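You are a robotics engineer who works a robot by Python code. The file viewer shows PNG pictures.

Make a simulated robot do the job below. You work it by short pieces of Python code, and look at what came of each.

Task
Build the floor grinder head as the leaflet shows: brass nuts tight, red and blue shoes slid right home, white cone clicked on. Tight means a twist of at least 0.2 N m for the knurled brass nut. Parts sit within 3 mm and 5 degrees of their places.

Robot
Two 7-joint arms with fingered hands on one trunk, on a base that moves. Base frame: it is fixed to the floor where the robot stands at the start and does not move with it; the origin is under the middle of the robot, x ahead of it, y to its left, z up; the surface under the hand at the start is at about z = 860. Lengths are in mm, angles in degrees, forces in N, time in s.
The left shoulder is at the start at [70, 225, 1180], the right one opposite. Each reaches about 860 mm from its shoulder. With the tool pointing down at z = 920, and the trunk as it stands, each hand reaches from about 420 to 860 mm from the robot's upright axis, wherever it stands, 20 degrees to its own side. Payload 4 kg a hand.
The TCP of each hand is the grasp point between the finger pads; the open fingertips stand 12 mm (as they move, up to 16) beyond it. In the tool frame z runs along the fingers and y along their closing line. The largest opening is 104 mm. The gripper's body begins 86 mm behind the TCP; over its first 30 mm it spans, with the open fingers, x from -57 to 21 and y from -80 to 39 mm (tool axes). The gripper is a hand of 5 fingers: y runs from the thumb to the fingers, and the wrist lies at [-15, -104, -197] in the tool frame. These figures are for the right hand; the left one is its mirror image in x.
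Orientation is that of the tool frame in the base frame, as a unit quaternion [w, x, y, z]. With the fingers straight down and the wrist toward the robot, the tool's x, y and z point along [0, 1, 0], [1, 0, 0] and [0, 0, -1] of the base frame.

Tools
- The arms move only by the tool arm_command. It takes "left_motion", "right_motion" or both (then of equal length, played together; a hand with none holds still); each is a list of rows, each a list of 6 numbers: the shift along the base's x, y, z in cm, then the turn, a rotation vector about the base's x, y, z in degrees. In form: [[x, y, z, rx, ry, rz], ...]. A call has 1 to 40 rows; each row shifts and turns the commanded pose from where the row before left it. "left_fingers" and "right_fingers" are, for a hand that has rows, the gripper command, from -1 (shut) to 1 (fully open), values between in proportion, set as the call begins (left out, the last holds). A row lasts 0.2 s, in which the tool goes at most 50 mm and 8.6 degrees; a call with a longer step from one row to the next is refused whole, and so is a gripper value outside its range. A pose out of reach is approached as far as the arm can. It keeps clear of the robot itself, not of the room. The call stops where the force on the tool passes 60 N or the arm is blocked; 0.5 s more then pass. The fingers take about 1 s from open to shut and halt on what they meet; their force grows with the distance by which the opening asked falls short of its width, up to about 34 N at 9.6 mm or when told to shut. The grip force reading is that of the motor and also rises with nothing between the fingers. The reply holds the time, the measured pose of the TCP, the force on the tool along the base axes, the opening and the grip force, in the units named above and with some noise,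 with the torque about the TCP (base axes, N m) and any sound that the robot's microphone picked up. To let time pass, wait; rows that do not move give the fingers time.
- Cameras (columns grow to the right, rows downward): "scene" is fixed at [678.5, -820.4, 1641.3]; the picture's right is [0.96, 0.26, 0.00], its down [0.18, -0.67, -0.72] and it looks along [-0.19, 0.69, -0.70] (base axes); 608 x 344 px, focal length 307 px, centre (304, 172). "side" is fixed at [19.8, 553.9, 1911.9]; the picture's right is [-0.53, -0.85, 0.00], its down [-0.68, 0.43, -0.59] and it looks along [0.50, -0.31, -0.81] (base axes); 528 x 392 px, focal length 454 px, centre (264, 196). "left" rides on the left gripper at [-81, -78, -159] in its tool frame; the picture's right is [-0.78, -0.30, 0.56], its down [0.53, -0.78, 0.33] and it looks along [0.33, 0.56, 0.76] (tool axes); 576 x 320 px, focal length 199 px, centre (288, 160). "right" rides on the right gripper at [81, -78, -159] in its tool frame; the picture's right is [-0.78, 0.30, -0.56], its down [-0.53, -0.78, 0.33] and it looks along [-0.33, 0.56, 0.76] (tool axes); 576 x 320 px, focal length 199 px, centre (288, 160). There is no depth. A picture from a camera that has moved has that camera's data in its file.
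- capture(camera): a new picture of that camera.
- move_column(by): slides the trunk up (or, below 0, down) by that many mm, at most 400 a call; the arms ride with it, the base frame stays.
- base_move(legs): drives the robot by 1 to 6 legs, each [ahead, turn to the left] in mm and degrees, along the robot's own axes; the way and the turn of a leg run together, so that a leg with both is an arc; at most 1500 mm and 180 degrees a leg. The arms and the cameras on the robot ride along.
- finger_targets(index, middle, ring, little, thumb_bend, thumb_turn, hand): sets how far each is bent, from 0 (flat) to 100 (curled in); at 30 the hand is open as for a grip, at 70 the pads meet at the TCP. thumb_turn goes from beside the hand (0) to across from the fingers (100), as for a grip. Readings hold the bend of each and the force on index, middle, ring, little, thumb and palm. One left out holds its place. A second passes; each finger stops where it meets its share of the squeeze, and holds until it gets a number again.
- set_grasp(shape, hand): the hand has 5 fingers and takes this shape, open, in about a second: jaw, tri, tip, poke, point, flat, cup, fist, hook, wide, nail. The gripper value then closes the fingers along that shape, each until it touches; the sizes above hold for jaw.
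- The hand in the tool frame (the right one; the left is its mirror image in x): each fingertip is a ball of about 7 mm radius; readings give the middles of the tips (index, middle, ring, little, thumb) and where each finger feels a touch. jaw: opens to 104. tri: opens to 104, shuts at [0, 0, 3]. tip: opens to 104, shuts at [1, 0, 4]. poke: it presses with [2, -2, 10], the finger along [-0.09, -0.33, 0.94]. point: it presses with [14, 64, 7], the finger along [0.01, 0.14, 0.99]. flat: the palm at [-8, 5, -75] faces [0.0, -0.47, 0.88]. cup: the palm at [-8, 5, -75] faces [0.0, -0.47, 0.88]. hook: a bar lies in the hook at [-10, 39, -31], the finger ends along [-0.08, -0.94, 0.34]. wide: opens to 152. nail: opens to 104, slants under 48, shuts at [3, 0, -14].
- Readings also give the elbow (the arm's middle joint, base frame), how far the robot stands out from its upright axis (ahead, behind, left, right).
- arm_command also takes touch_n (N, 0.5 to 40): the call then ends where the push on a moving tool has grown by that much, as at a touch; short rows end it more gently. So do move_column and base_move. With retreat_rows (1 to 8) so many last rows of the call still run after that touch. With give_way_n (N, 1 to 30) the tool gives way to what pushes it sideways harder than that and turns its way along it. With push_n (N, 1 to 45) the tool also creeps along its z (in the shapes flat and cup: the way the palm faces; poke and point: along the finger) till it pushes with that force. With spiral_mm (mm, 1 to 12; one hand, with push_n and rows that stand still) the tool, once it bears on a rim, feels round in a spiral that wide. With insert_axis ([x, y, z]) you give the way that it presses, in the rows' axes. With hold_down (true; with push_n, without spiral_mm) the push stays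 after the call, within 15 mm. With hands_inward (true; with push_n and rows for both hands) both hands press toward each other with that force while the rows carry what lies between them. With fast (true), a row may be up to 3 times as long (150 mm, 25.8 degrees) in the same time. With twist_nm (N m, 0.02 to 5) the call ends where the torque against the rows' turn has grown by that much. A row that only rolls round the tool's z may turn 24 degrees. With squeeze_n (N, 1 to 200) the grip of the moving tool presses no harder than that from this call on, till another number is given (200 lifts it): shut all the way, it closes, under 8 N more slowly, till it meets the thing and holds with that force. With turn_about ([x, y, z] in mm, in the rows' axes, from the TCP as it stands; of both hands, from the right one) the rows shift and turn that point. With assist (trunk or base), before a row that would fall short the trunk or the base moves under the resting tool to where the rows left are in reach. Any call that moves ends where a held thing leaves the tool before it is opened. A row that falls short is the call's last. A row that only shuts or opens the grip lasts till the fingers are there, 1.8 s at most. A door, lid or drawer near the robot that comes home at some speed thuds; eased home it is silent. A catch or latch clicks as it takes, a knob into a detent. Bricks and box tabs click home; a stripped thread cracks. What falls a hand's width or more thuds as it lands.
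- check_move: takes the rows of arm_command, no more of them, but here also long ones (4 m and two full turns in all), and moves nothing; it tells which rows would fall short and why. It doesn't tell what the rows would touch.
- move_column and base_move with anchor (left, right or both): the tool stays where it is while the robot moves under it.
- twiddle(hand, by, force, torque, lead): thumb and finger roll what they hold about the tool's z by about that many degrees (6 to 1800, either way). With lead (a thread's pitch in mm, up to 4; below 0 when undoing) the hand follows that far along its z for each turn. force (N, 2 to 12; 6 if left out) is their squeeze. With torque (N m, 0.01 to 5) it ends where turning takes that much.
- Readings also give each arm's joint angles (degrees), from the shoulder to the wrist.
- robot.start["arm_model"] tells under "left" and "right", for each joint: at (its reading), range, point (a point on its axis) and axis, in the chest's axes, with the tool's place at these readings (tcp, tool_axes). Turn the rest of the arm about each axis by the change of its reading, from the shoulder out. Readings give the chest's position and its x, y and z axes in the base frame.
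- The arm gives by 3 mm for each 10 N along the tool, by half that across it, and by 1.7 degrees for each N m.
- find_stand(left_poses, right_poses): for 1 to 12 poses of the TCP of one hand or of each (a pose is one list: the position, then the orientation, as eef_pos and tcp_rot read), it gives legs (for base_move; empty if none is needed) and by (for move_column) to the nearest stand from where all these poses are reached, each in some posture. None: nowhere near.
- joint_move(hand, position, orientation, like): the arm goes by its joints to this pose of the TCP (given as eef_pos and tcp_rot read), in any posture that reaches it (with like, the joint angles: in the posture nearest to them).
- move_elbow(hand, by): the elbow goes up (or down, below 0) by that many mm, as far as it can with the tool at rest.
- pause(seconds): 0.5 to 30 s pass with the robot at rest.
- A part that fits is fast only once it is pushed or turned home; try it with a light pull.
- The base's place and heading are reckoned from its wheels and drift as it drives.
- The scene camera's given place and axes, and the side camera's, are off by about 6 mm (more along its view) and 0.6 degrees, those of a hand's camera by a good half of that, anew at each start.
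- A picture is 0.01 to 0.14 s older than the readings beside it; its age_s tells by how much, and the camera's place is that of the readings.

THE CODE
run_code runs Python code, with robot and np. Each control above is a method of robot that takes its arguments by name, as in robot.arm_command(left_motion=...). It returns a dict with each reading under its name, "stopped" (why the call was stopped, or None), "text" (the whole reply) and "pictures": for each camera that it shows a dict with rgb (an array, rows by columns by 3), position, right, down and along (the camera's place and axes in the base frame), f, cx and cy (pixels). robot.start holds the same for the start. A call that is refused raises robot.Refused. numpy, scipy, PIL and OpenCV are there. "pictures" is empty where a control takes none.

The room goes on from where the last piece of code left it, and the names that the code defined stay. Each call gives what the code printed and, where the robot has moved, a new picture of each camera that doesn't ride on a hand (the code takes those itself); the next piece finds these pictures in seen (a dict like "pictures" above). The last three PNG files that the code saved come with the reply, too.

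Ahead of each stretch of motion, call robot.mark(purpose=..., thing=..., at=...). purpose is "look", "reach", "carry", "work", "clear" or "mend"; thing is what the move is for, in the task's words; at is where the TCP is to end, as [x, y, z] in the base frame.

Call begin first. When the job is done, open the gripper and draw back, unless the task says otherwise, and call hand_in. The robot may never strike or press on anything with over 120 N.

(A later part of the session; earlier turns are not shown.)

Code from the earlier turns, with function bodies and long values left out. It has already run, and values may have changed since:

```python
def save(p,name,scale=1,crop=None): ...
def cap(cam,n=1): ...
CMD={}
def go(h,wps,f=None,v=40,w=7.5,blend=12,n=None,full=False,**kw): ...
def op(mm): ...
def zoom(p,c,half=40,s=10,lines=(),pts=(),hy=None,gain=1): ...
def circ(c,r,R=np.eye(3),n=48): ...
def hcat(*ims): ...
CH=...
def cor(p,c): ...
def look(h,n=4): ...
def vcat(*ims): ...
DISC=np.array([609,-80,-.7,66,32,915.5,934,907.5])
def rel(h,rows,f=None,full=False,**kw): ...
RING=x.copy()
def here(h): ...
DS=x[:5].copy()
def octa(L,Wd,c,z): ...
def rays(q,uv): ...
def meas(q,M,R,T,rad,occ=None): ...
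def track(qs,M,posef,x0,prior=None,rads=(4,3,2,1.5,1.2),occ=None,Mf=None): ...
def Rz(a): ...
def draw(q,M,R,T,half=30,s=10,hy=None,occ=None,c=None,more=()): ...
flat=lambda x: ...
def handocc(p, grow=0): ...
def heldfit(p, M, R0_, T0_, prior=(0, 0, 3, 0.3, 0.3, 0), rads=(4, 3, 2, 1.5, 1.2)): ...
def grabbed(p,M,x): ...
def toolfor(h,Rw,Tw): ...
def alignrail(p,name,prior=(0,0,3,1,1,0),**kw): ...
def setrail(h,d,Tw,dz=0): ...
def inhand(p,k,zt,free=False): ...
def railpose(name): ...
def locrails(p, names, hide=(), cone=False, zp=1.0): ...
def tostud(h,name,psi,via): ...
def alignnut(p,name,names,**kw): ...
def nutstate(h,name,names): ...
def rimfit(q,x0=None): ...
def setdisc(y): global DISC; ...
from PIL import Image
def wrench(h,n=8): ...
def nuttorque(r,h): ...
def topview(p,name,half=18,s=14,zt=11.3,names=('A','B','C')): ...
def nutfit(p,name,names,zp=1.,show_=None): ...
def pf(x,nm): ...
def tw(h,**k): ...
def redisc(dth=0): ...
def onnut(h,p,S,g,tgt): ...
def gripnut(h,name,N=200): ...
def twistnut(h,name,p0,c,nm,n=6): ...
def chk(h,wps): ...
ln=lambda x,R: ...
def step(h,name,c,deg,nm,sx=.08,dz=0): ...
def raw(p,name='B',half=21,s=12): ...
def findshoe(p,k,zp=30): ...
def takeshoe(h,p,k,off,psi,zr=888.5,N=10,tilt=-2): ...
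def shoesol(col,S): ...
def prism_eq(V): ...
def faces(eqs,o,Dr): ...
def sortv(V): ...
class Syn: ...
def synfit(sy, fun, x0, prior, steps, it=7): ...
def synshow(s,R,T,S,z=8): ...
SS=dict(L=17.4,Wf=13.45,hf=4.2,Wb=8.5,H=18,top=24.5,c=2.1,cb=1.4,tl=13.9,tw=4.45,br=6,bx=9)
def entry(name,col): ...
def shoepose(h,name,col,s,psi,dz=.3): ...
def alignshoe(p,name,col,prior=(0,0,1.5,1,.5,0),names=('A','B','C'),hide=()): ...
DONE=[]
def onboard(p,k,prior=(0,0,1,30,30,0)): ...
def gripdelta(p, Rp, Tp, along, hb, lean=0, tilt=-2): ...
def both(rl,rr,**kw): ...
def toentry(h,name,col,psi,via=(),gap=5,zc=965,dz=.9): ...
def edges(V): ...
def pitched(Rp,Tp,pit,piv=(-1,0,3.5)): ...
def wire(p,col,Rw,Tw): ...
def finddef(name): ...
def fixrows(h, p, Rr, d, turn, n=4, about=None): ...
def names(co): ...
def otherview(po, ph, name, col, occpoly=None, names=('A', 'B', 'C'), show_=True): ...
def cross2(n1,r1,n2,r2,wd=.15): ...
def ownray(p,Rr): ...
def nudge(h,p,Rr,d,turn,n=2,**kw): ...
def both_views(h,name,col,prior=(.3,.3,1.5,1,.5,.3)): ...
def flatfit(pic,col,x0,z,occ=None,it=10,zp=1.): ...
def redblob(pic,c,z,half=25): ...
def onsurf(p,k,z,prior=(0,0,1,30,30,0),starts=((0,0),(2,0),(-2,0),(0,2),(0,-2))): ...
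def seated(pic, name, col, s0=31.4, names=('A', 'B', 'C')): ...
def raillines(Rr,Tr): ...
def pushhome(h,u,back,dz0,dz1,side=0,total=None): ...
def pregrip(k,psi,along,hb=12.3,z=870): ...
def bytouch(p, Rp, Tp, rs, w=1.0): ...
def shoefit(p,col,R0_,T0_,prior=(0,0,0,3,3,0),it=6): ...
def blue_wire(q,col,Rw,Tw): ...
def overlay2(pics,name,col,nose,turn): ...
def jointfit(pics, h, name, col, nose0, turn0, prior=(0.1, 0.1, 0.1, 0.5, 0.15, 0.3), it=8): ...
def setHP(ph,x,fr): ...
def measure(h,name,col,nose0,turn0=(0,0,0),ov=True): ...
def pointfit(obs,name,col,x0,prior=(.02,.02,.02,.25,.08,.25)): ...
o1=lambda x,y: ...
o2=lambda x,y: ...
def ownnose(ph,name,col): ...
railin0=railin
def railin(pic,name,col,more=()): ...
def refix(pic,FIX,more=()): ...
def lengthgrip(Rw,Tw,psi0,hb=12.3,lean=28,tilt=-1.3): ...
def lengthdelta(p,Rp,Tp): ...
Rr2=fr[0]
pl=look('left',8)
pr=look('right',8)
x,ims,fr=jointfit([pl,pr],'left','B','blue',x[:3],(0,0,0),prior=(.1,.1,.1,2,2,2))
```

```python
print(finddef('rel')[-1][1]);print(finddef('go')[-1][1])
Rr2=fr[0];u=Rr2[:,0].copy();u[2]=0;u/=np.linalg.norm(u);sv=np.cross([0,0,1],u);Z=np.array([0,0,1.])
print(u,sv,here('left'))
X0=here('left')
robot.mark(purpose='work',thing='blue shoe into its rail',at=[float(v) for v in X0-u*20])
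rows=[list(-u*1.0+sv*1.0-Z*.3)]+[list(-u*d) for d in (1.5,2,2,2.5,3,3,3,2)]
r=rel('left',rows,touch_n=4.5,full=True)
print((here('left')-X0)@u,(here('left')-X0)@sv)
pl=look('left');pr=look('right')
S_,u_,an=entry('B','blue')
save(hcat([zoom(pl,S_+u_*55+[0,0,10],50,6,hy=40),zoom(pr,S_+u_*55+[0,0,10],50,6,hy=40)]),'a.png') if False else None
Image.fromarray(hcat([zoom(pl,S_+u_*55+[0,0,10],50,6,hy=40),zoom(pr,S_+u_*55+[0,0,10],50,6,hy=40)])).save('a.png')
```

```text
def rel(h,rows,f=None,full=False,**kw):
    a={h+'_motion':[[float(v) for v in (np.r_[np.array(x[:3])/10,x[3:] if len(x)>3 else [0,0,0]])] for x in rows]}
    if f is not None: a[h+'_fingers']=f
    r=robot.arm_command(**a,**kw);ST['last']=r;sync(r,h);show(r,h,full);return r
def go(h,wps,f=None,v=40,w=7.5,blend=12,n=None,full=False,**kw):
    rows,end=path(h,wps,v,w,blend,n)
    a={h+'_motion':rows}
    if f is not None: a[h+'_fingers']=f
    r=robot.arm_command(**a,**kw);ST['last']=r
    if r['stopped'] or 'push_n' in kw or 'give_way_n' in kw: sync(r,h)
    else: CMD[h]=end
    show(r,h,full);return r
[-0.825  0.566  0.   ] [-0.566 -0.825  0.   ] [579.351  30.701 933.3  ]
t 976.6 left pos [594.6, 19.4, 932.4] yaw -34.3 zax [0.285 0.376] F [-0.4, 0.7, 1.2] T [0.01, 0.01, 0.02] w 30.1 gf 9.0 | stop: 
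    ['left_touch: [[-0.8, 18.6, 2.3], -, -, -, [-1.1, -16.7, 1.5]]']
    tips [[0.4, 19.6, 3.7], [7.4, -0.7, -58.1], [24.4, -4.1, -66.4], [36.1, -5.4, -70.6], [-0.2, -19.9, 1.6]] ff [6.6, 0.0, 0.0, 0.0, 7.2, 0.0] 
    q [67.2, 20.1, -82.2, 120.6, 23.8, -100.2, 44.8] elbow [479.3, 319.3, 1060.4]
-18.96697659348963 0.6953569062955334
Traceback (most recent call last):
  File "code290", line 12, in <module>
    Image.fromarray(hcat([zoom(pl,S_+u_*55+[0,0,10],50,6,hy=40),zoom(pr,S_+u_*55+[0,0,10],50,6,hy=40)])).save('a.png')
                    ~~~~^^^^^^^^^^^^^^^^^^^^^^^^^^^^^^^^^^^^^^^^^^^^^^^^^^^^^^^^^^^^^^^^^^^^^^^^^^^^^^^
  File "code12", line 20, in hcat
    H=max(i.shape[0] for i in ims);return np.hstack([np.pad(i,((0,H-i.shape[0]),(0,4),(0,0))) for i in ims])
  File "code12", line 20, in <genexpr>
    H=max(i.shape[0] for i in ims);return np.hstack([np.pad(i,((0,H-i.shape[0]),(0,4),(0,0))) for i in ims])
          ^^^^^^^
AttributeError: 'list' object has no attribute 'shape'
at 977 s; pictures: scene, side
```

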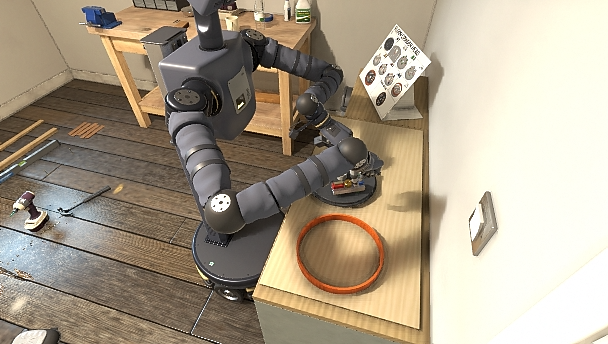

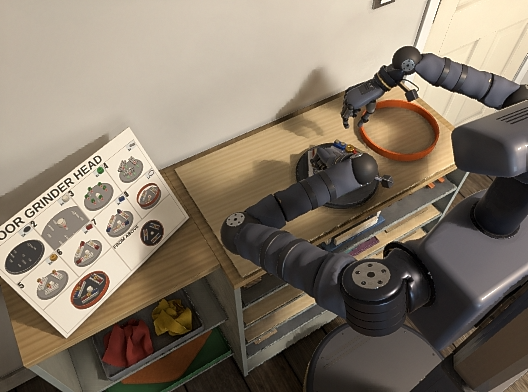

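```python
print(finddef('save')[-1][1])
Image.fromarray(hcat(zoom(pl,S_+u_*55+[0,0,10],60,5,hy=50),zoom(pr,S_+u_*55+[0,0,10],40,8,hy=32))).save('a.png')
x,ims,fr=jointfit([pl,pr],'left','B','blue',[-15,0,.3],[0,1,0])
Image.fromarray(hcat(*ims)).save('b.png')
```

```text
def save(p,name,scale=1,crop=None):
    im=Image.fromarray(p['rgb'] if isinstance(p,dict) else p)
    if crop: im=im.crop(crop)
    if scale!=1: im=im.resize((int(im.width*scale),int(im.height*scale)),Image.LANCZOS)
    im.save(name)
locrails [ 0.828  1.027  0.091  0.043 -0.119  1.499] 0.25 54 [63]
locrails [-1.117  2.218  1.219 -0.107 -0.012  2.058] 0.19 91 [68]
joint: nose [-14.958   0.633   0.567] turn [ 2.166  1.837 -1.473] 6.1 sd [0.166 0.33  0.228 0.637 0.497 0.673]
at 977 s; pictures: a.png, b.png
```

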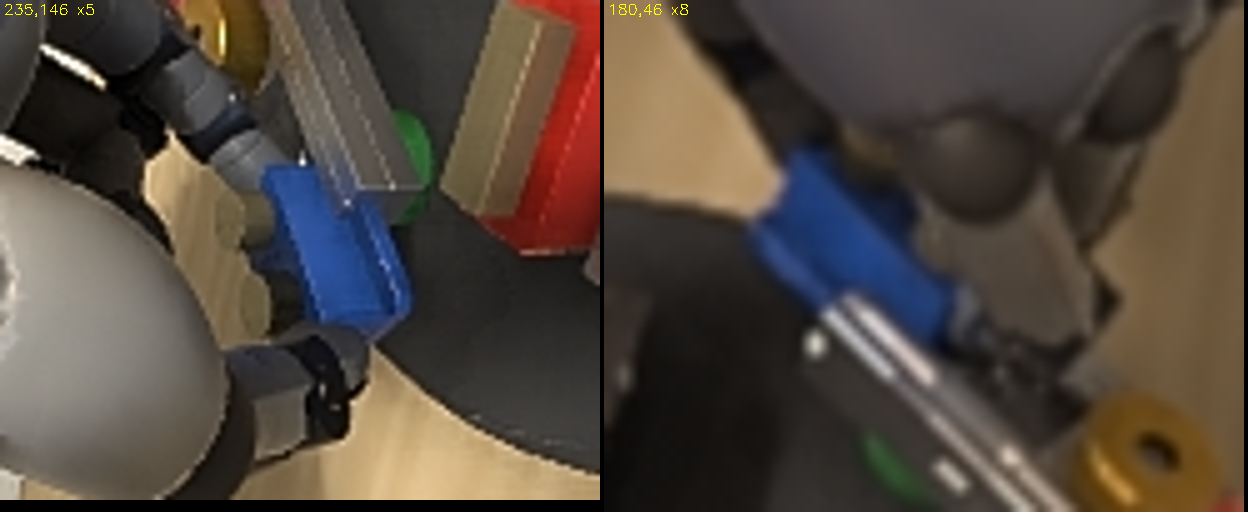

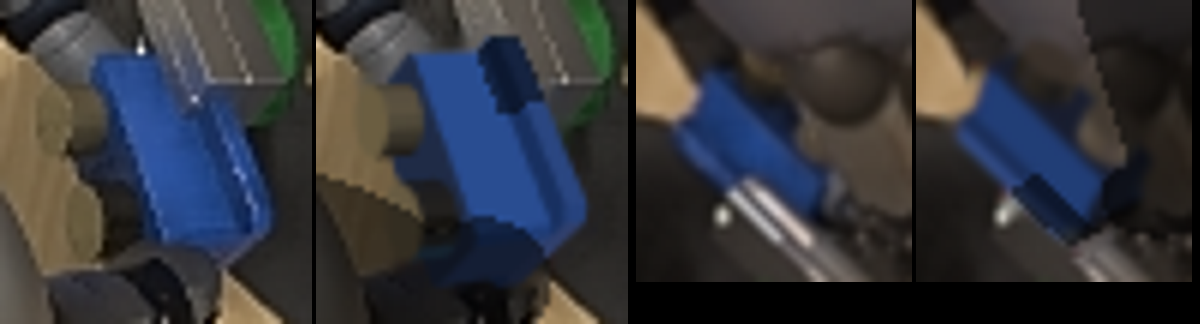

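```python
print(SS)
r=rel('left',[list(-u*1.5),list(-u*1.5)],touch_n=4.5)
X1=here('left');print((X1-X0)@u)
if not r['stopped']:
    robot.mark(purpose='reach',thing='back of the blue shoe',at=[float(v) for v in X1+u*35+Z*1])
    r=rel('left',[[0,0,0]],f=op(41),full=True)
    print(r['left_gripper_width'])
    pl=look('left');pr=look('right')
    Image.fromarray(hcat(zoom(pl,S_+u_*55+[0,0,10],60,5,hy=50),zoom(pr,S_+u_*55+[0,0,10],40,8,hy=32))).save('a.png')
```

```text
{'L': 17.4, 'Wf': 13.45, 'hf': 4.2, 'Wb': 8.5, 'H': 18, 'top': 24.5, 'c': 2.1, 'cb': 1.4, 'tl': 13.9, 'tw': 4.45, 'br': 6, 'bx': 9}
t 977.5 left pos [598.4, 16.3, 932.8] yaw -34.3 zax [0.285 0.376] F [0.1, 0.9, 0.1] T [0.0, -0.02, -0.01] w 30.0 gf 8.5 | stop: 
-23.854112024640745
t 978.8 left pos [598.3, 16.2, 932.4] yaw -34.3 zax [0.285 0.376] F [-1.0, -0.4, 0.8] T [0.01, 0.05, 0.01] w 38.5 gf 0.1 | stop: 
    ['left_mean force: [0.01, 0.3, 0.19]']
    tips [[0.0, 25.8, 4.1], [7.8, -3.3, -49.6], [25.3, -7.1, -58.1], [36.4, -6.6, -63.3], [0.2, -27.9, 2.8]] ff [0.0, 0.0, 0.0, 0.0, 0.1, 0.0] 
    q [67.2, 19.8, -82.1, 120.0, 23.8, -99.9, 44.5] elbow [480.0, 317.7, 1062.3]
38.5
at 979 s; pictures: scene, side, a.png
```

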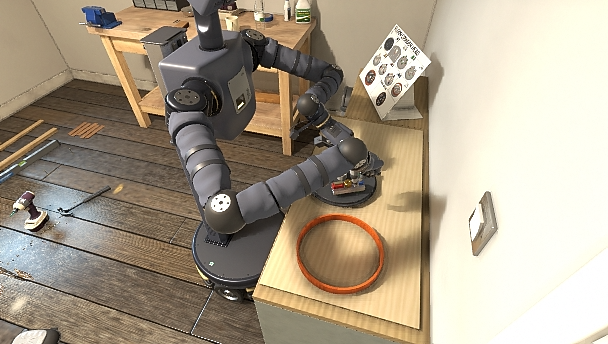

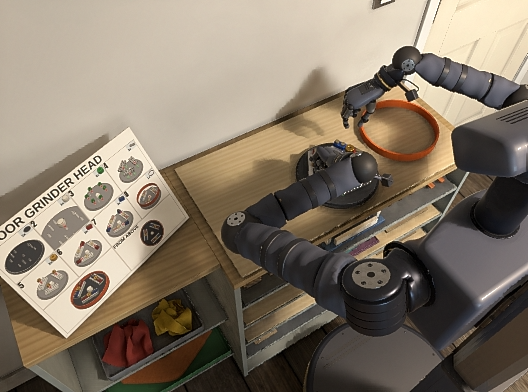

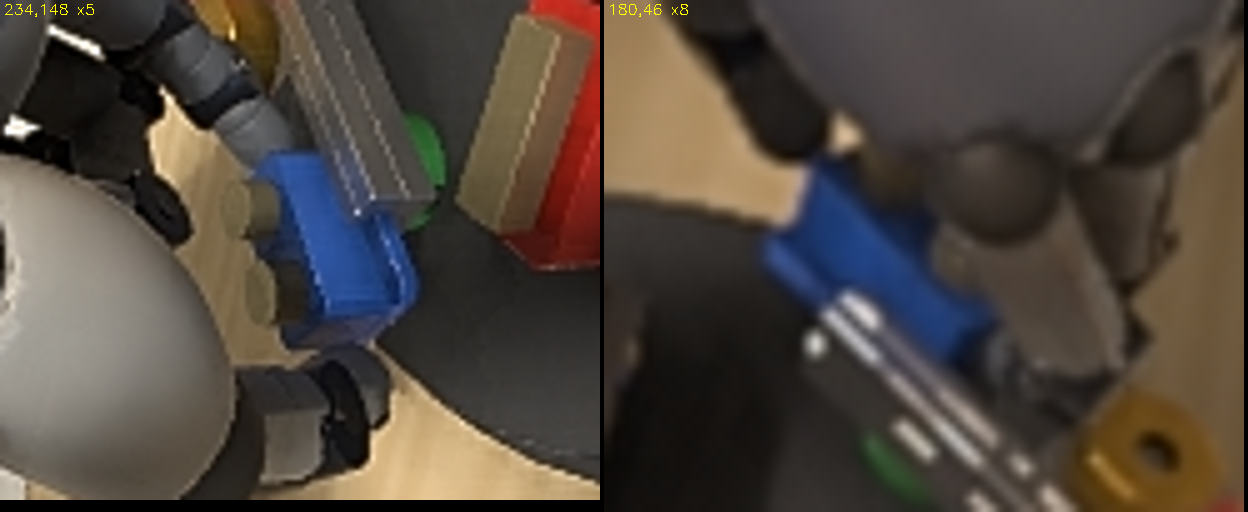

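```python
X1=here('left');R1=CMD['left'][1]
r=rel('left',[list(Z*5),list(Z*9),list(Z*9+u*.5)])
r=go('left',[(X1+Z*24+u*34,None),(X1+Z*8+u*37,None),(X1+Z*2+u*36,None)],f=-1,v=14,blend=5,squeeze_n=8,full=True)
pl=look('left');pr=look('right')
Image.fromarray(hcat(zoom(pl,S_+u_*70+[0,0,10],60,5,hy=50),zoom(pr,S_+u_*60+[0,0,10],40,8,hy=32))).save('a.png')
```

```text
t 979.9 left pos [596.9, 18.4, 955.6] yaw -34.3 zax [0.285 0.376] F [-0.2, -0.2, 0.2] T [-0.02, 0.01, 0.01] w 39.3 gf 0.1 | stop: 
t 981.6 left pos [567.8, 35.9, 934.7] yaw -34.3 zax [0.285 0.376] F [0.8, -0.6, 0.9] T [-0.02, 0.0, 0.04] w 0.0 gf 1.9 | stop: 
    tips [[-1.8, 3.6, 4.5], [8.0, -4.5, -48.6], [24.6, -7.3, -56.3], [35.3, -7.9, -62.0], [-0.6, -8.7, 3.3]] ff [0.0, 0.1, 0.0, 0.0, 0.0, 0.0] 
    q [65.8, 22.7, -82.8, 127.1, 22.8, -103.4, 46.6] elbow [473.7, 337.1, 1060.9]
at 982 s; pictures: scene, side, a.png
```

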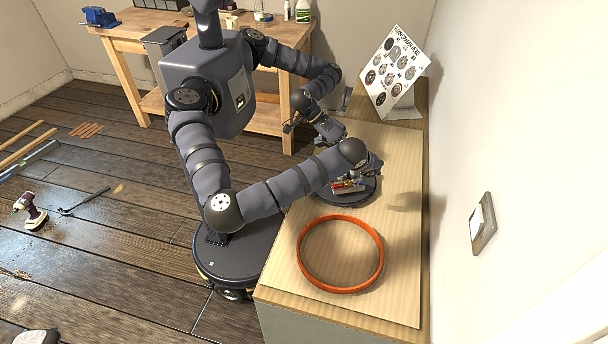

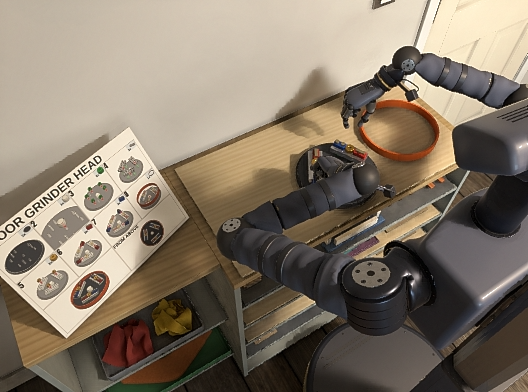

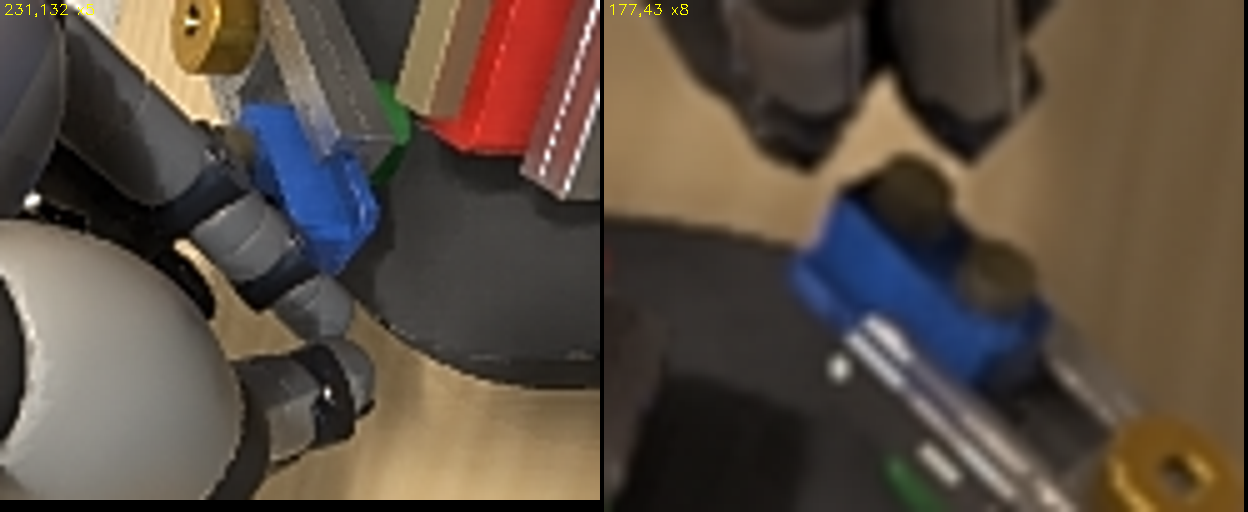

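```python
X2=here('left')
robot.mark(purpose='work',thing='blue shoe right home',at=[float(v) for v in X2-u*27])
r=rel('left',[list(-u*d) for d in (3,4,4,4,4,3,2,2,1.5,1.5,1.5,1.5)],touch_n=7,full=True)
print((here('left')-X2)@u)
pl=look('left');pr=look('right')
a,b=seated(pr,'B','blue')
Image.fromarray(hcat(zoom(pl,S_+u_*50+[0,0,10],50,5,hy=45),a)).save('a.png')
```

```text
t 984.8 left pos [591.6, 19.2, 936.1] yaw -34.3 zax [0.285 0.376] F [-5.2, 3.0, -0.1] T [0.0, 0.03, -0.01] w 0.0 gf 8.4 | stop: stopped in row 12 (left hand): the force on the tool changed by as much as was asked; the commanded pose now l
    ['left_touch: [[-1.8, 3.9, 0.8], -, -, -, -]']
    tips [[-2.3, 1.0, 2.5], [8.0, -4.5, -48.6], [24.6, -7.3, -56.3], [36.0, -8.6, -62.8], [1.3, -9.6, 5.1]] ff [9.2, 0.0, 0.1, 0.1, 0.0, 0.0] 
    q [67.3, 20.1, -82.6, 121.1, 23.9, -100.5, 45.3] elbow [478.5, 319.9, 1064.6]
-28.77782164337916
locrails [-0.631  1.872  0.084 -0.202  0.492  0.361] 0.39 95 [151, 36, 152]
B blue centre from stud [33.431  1.002  0.014] 7.3
at 985 s; pictures: scene, side, a.png
```

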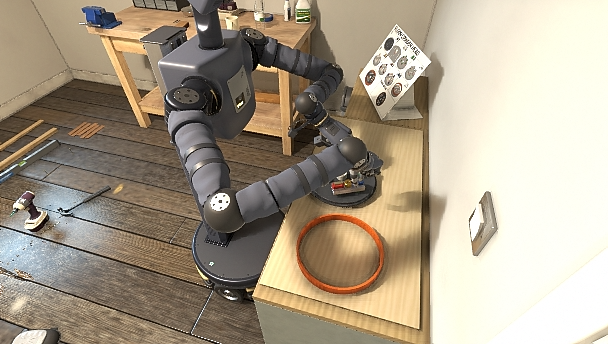

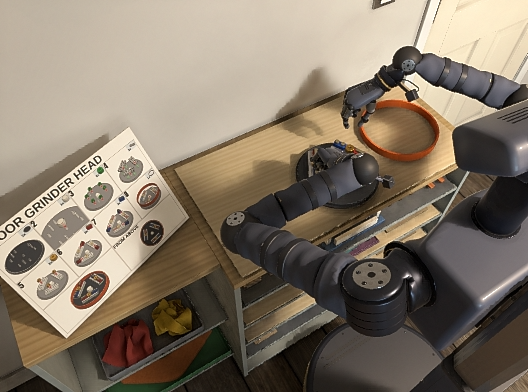

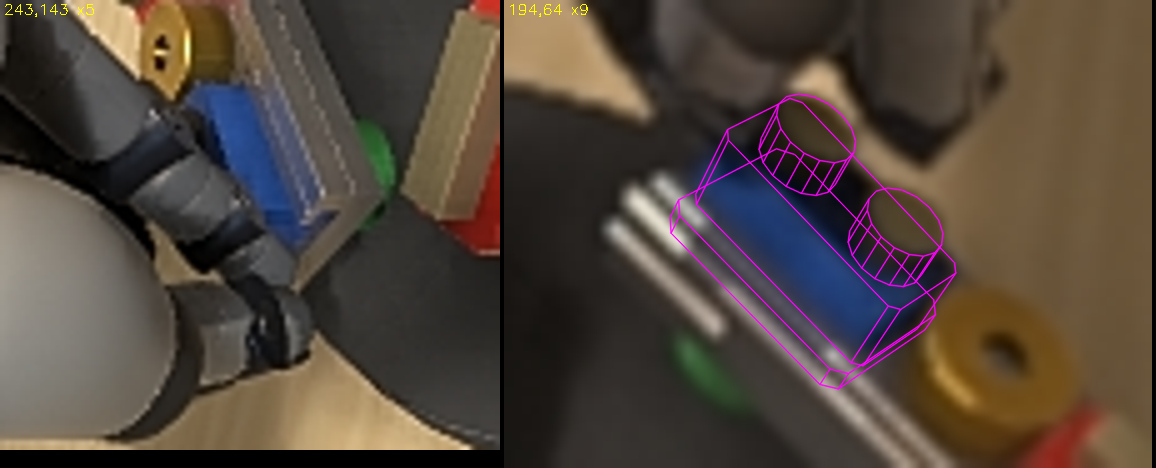

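```python
pl=look('left',8);pr=look('right',8)
a,b=seated(pl,'B','blue');c,d=seated(pr,'B','blue')
Image.fromarray(vcat(hcat(a,b),hcat(c,d))).save('a.png')
save(pr,'b.png',2);save(pl,'c.png',2)
```

```text
locrails [-1.852  1.241 -0.233 -0.13   0.057  0.285] 0.29 54 [45, 60, 65]
B blue centre from stud [31.867 -0.118  0.127] 6.5
locrails [-0.598  1.918  0.049 -0.19   0.488  0.355] 0.38 94 [150, 35, 152]
B blue centre from stud [33.489  0.795 -0.259] 7.4
at 985 s; pictures: a.png, b.png, c.png
```

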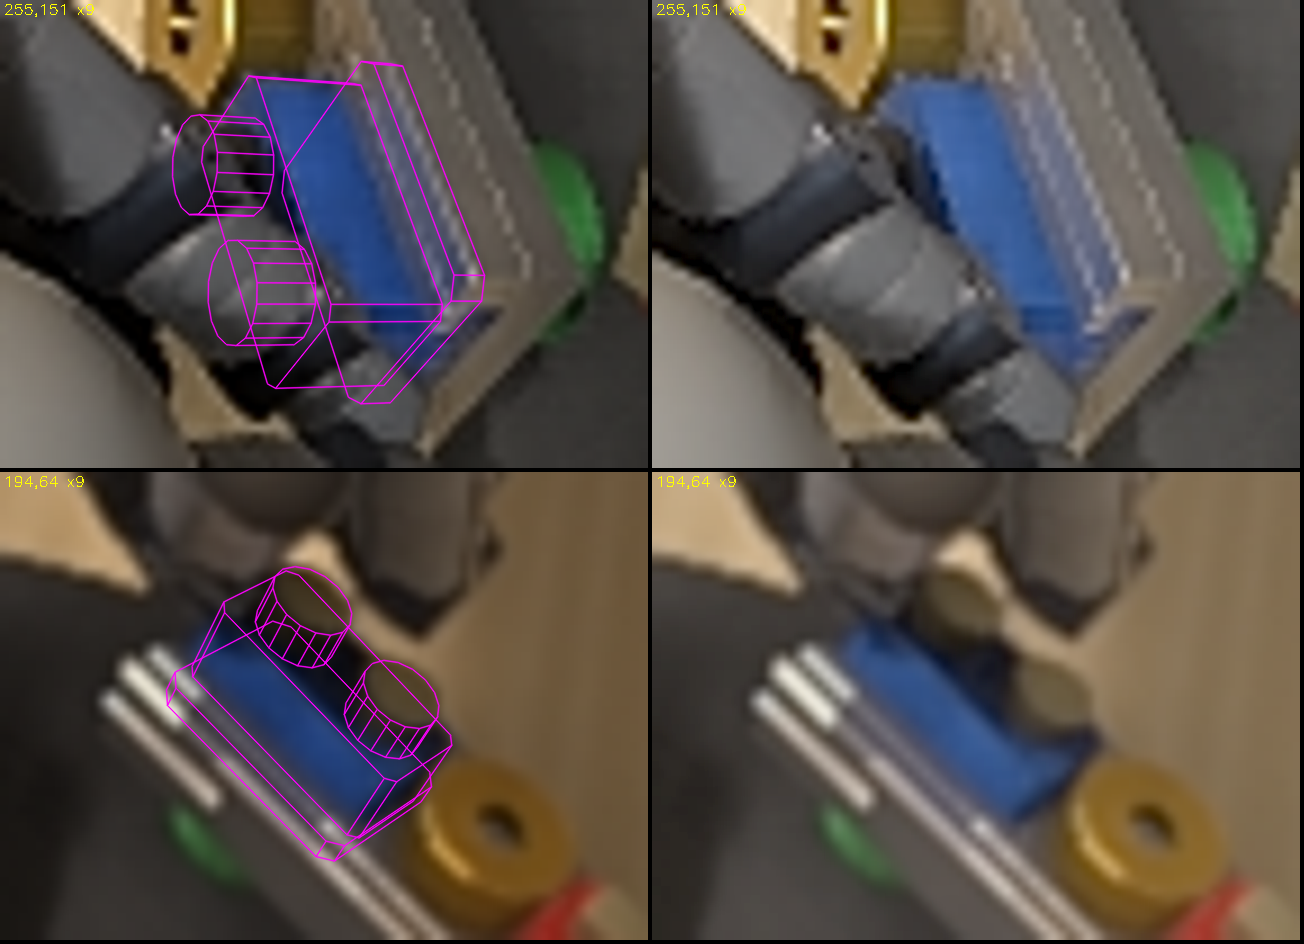

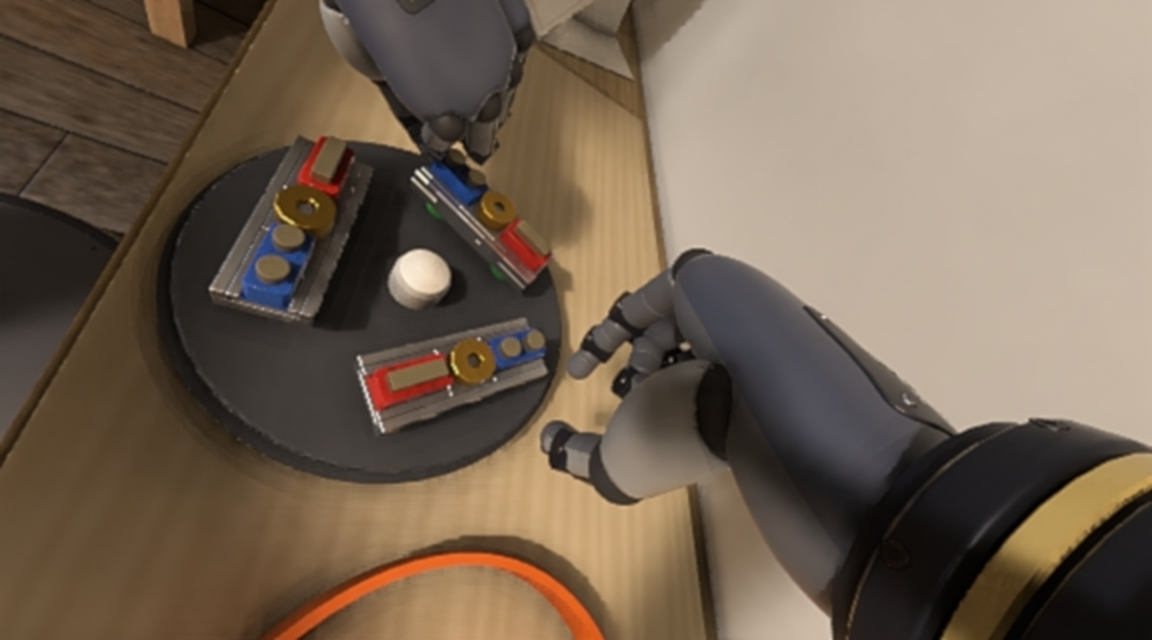

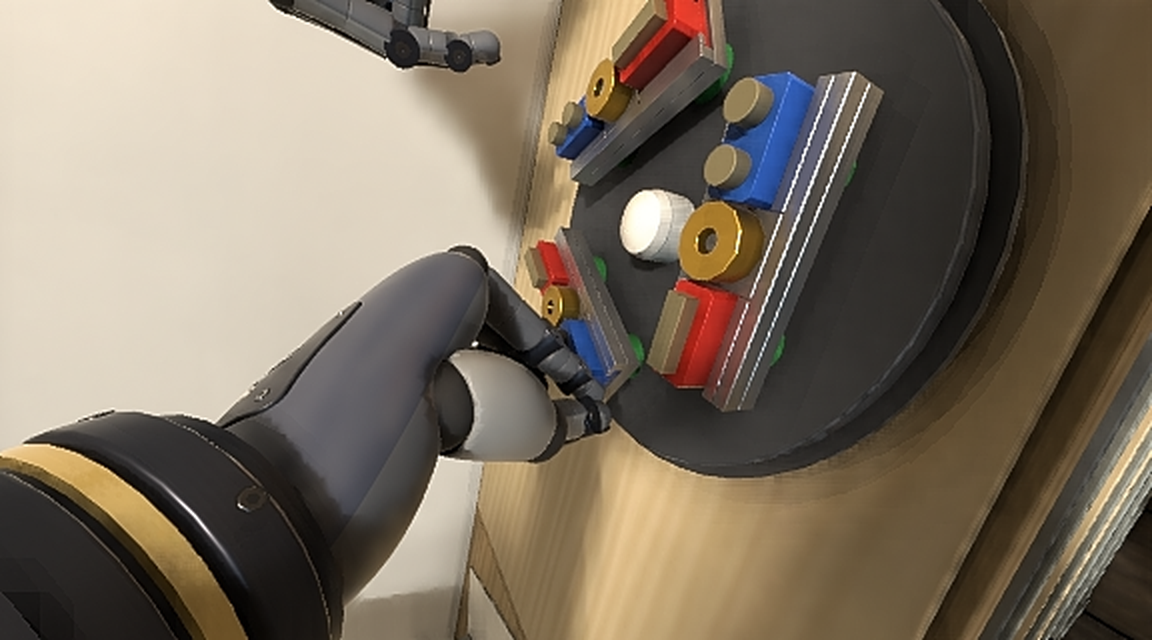

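```python
DONE.append(('B','blue'));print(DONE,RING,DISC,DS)
for n in ['rimfit','redisc','edges','chan','circ','fitmulti','cor','tcpcam','camdelta','path','locrails','handocc','Ry','sync','proj','rays']:
    try: print(finddef(n)[-1][1]);print()
    except Exception as e: print(n,'ERR',e)
```

```text
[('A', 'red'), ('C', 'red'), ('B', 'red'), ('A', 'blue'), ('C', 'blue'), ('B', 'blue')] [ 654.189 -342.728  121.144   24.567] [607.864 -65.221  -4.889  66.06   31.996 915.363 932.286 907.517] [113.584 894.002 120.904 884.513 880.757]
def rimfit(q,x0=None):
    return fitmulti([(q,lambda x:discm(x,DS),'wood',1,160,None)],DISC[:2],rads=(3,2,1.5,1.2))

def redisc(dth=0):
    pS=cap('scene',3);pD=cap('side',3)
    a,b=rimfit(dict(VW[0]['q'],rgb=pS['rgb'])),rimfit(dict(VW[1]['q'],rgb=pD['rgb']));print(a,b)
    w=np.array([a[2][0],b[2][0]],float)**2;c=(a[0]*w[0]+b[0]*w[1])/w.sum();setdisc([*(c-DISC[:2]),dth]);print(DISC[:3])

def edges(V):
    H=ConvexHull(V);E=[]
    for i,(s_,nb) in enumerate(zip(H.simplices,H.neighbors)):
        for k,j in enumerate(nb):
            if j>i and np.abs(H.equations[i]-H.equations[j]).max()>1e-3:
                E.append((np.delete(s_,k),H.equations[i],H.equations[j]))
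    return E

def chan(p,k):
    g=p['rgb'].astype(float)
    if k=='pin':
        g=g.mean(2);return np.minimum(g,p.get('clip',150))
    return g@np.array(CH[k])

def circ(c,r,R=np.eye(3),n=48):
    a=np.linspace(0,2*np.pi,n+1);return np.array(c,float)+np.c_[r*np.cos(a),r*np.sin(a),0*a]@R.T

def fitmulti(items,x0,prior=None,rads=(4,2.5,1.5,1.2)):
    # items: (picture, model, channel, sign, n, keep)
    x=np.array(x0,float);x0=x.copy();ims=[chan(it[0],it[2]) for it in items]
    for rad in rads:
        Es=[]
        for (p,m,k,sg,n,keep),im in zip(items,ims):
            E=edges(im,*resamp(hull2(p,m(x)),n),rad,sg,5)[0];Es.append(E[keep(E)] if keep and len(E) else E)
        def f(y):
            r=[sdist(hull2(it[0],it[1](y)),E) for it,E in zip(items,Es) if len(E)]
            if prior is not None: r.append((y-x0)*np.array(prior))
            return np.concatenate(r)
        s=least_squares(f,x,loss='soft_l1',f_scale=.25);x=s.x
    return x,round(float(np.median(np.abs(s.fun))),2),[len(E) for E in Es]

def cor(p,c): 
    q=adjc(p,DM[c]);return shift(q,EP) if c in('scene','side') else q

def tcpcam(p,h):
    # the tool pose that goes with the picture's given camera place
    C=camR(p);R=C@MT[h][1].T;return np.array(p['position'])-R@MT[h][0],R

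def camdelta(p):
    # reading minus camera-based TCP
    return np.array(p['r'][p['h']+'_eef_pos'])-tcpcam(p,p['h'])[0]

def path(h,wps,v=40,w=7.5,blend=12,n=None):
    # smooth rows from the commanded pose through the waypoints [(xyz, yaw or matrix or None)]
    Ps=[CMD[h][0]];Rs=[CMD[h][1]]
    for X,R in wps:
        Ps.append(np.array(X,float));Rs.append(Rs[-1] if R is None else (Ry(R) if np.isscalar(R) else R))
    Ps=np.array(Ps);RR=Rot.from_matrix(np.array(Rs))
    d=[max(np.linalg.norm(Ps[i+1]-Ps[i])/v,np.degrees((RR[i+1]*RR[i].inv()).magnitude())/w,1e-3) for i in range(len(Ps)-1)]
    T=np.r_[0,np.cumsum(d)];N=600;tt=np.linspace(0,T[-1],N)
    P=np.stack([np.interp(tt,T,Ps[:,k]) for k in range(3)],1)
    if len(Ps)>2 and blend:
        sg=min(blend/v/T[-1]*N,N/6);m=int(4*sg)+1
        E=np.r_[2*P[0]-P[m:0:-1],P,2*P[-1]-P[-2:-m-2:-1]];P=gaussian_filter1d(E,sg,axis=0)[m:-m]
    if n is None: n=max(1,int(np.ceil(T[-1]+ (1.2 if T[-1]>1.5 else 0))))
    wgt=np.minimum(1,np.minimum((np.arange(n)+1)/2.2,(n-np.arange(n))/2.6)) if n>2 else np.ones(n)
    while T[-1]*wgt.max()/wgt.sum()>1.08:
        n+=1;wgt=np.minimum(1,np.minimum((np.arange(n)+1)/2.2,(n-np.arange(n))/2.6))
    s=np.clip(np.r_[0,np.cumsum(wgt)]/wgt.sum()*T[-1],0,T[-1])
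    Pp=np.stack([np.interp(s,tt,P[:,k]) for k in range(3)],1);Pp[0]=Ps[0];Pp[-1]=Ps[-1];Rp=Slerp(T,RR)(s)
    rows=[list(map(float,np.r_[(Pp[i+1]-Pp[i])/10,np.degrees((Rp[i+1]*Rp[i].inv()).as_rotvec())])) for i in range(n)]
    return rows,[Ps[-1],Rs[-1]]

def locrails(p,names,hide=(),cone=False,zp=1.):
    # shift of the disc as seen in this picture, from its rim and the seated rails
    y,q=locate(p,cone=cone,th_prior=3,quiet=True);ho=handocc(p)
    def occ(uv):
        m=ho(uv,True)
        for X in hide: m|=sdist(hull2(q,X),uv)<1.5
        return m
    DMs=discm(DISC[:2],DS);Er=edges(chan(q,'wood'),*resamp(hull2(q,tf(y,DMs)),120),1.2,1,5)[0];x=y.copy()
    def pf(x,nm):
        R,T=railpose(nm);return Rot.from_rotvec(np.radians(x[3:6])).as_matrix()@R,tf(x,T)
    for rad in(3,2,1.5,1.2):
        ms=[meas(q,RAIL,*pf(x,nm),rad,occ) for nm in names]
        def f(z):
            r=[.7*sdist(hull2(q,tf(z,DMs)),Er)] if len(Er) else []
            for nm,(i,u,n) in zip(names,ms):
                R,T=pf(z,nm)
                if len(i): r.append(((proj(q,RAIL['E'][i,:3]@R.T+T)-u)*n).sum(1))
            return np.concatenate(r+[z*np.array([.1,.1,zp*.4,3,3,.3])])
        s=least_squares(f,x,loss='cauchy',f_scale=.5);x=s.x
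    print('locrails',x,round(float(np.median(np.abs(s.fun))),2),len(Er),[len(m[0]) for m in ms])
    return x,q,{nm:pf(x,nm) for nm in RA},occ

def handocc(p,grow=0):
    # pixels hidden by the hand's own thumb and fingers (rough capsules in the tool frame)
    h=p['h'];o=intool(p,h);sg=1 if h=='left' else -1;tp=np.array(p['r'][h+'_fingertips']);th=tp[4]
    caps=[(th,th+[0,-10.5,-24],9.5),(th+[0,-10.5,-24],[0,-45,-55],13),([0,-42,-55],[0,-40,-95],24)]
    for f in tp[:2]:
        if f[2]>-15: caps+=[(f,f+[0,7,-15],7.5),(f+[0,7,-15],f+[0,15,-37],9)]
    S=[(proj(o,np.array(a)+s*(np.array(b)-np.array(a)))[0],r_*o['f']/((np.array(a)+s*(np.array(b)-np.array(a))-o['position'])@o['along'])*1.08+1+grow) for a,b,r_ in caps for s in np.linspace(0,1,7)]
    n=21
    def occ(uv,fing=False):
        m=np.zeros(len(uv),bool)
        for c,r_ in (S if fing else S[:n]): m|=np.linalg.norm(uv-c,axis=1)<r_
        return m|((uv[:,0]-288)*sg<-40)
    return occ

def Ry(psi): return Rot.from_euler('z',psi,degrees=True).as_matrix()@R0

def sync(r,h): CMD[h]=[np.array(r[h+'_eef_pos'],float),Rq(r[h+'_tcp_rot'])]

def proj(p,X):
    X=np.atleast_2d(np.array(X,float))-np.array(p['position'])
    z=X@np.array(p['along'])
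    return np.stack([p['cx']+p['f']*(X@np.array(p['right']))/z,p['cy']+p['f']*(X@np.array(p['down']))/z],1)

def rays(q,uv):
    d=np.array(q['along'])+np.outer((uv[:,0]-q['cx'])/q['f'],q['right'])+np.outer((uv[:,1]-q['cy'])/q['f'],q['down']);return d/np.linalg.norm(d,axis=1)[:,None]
at 985 s; pictures: none, as the robot has not moved
```

```python
print(finddef('edges')[0][1]);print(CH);print(finddef('discm')[-1][1]);print(finddef('locate')[-1][1]);print(finddef('tf')[-1][1])
pS=cap('scene',8);pD=cap('side',8);qS=cor(pS,'scene');qD=cor(pD,'side')
c=RING[:2];L=[circ([*c,870+RING[3]],RING[2]),circ([*c,870+RING[3]],RING[2]-6),circ([*c,870],RING[2])]
Image.fromarray(vcat(hcat(zoom(qS,[*c,882],55,6,hy=50),zoom(qD,[*c,882],55,6,hy=45)),hcat(zoom(qS,[*c,882],55,6,hy=50,lines=L),zoom(qD,[*c,882],55,6,hy=45,lines=L)))).save('a.png')
Image.fromarray(zoom(pD,[95,240],100,6,hy=100)).save('b.png')
Image.fromarray(vcat(zoom(pr,[215,290],100,6,hy=30),zoom(pl,[470,110],70,6,hy=100,gain=1.6))).save('c.png')
```

```text
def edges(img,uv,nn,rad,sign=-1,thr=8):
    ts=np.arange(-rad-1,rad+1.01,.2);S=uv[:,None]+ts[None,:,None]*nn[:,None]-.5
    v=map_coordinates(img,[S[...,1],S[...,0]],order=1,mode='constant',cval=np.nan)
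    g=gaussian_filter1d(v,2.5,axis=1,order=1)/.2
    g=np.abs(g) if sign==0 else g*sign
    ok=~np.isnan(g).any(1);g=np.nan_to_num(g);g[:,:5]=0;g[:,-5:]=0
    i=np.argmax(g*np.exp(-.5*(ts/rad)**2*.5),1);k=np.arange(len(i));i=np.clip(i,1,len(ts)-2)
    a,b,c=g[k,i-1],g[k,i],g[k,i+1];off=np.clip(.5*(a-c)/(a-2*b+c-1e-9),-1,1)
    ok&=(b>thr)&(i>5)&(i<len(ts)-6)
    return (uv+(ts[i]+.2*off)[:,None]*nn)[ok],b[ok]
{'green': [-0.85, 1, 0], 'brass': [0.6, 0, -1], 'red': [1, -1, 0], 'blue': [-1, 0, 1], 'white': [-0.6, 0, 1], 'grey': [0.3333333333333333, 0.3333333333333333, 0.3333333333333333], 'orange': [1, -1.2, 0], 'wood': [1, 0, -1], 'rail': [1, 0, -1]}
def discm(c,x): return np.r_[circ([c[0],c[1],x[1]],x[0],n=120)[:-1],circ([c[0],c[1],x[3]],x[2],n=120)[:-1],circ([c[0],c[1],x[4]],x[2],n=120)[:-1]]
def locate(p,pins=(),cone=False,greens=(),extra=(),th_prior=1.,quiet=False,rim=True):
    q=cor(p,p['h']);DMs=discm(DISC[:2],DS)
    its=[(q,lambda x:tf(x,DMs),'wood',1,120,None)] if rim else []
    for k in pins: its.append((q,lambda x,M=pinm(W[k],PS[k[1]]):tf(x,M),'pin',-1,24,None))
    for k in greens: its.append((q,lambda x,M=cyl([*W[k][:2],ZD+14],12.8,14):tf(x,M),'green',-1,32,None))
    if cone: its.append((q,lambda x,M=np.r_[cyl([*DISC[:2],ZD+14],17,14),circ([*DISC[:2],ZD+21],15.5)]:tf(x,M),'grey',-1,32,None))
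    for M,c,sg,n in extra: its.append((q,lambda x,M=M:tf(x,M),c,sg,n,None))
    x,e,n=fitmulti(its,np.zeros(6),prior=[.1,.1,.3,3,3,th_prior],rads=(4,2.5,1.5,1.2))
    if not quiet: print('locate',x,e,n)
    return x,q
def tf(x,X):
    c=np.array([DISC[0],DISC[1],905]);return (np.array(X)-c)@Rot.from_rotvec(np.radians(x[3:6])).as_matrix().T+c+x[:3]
at 985 s; pictures: a.png, b.png, c.png
```

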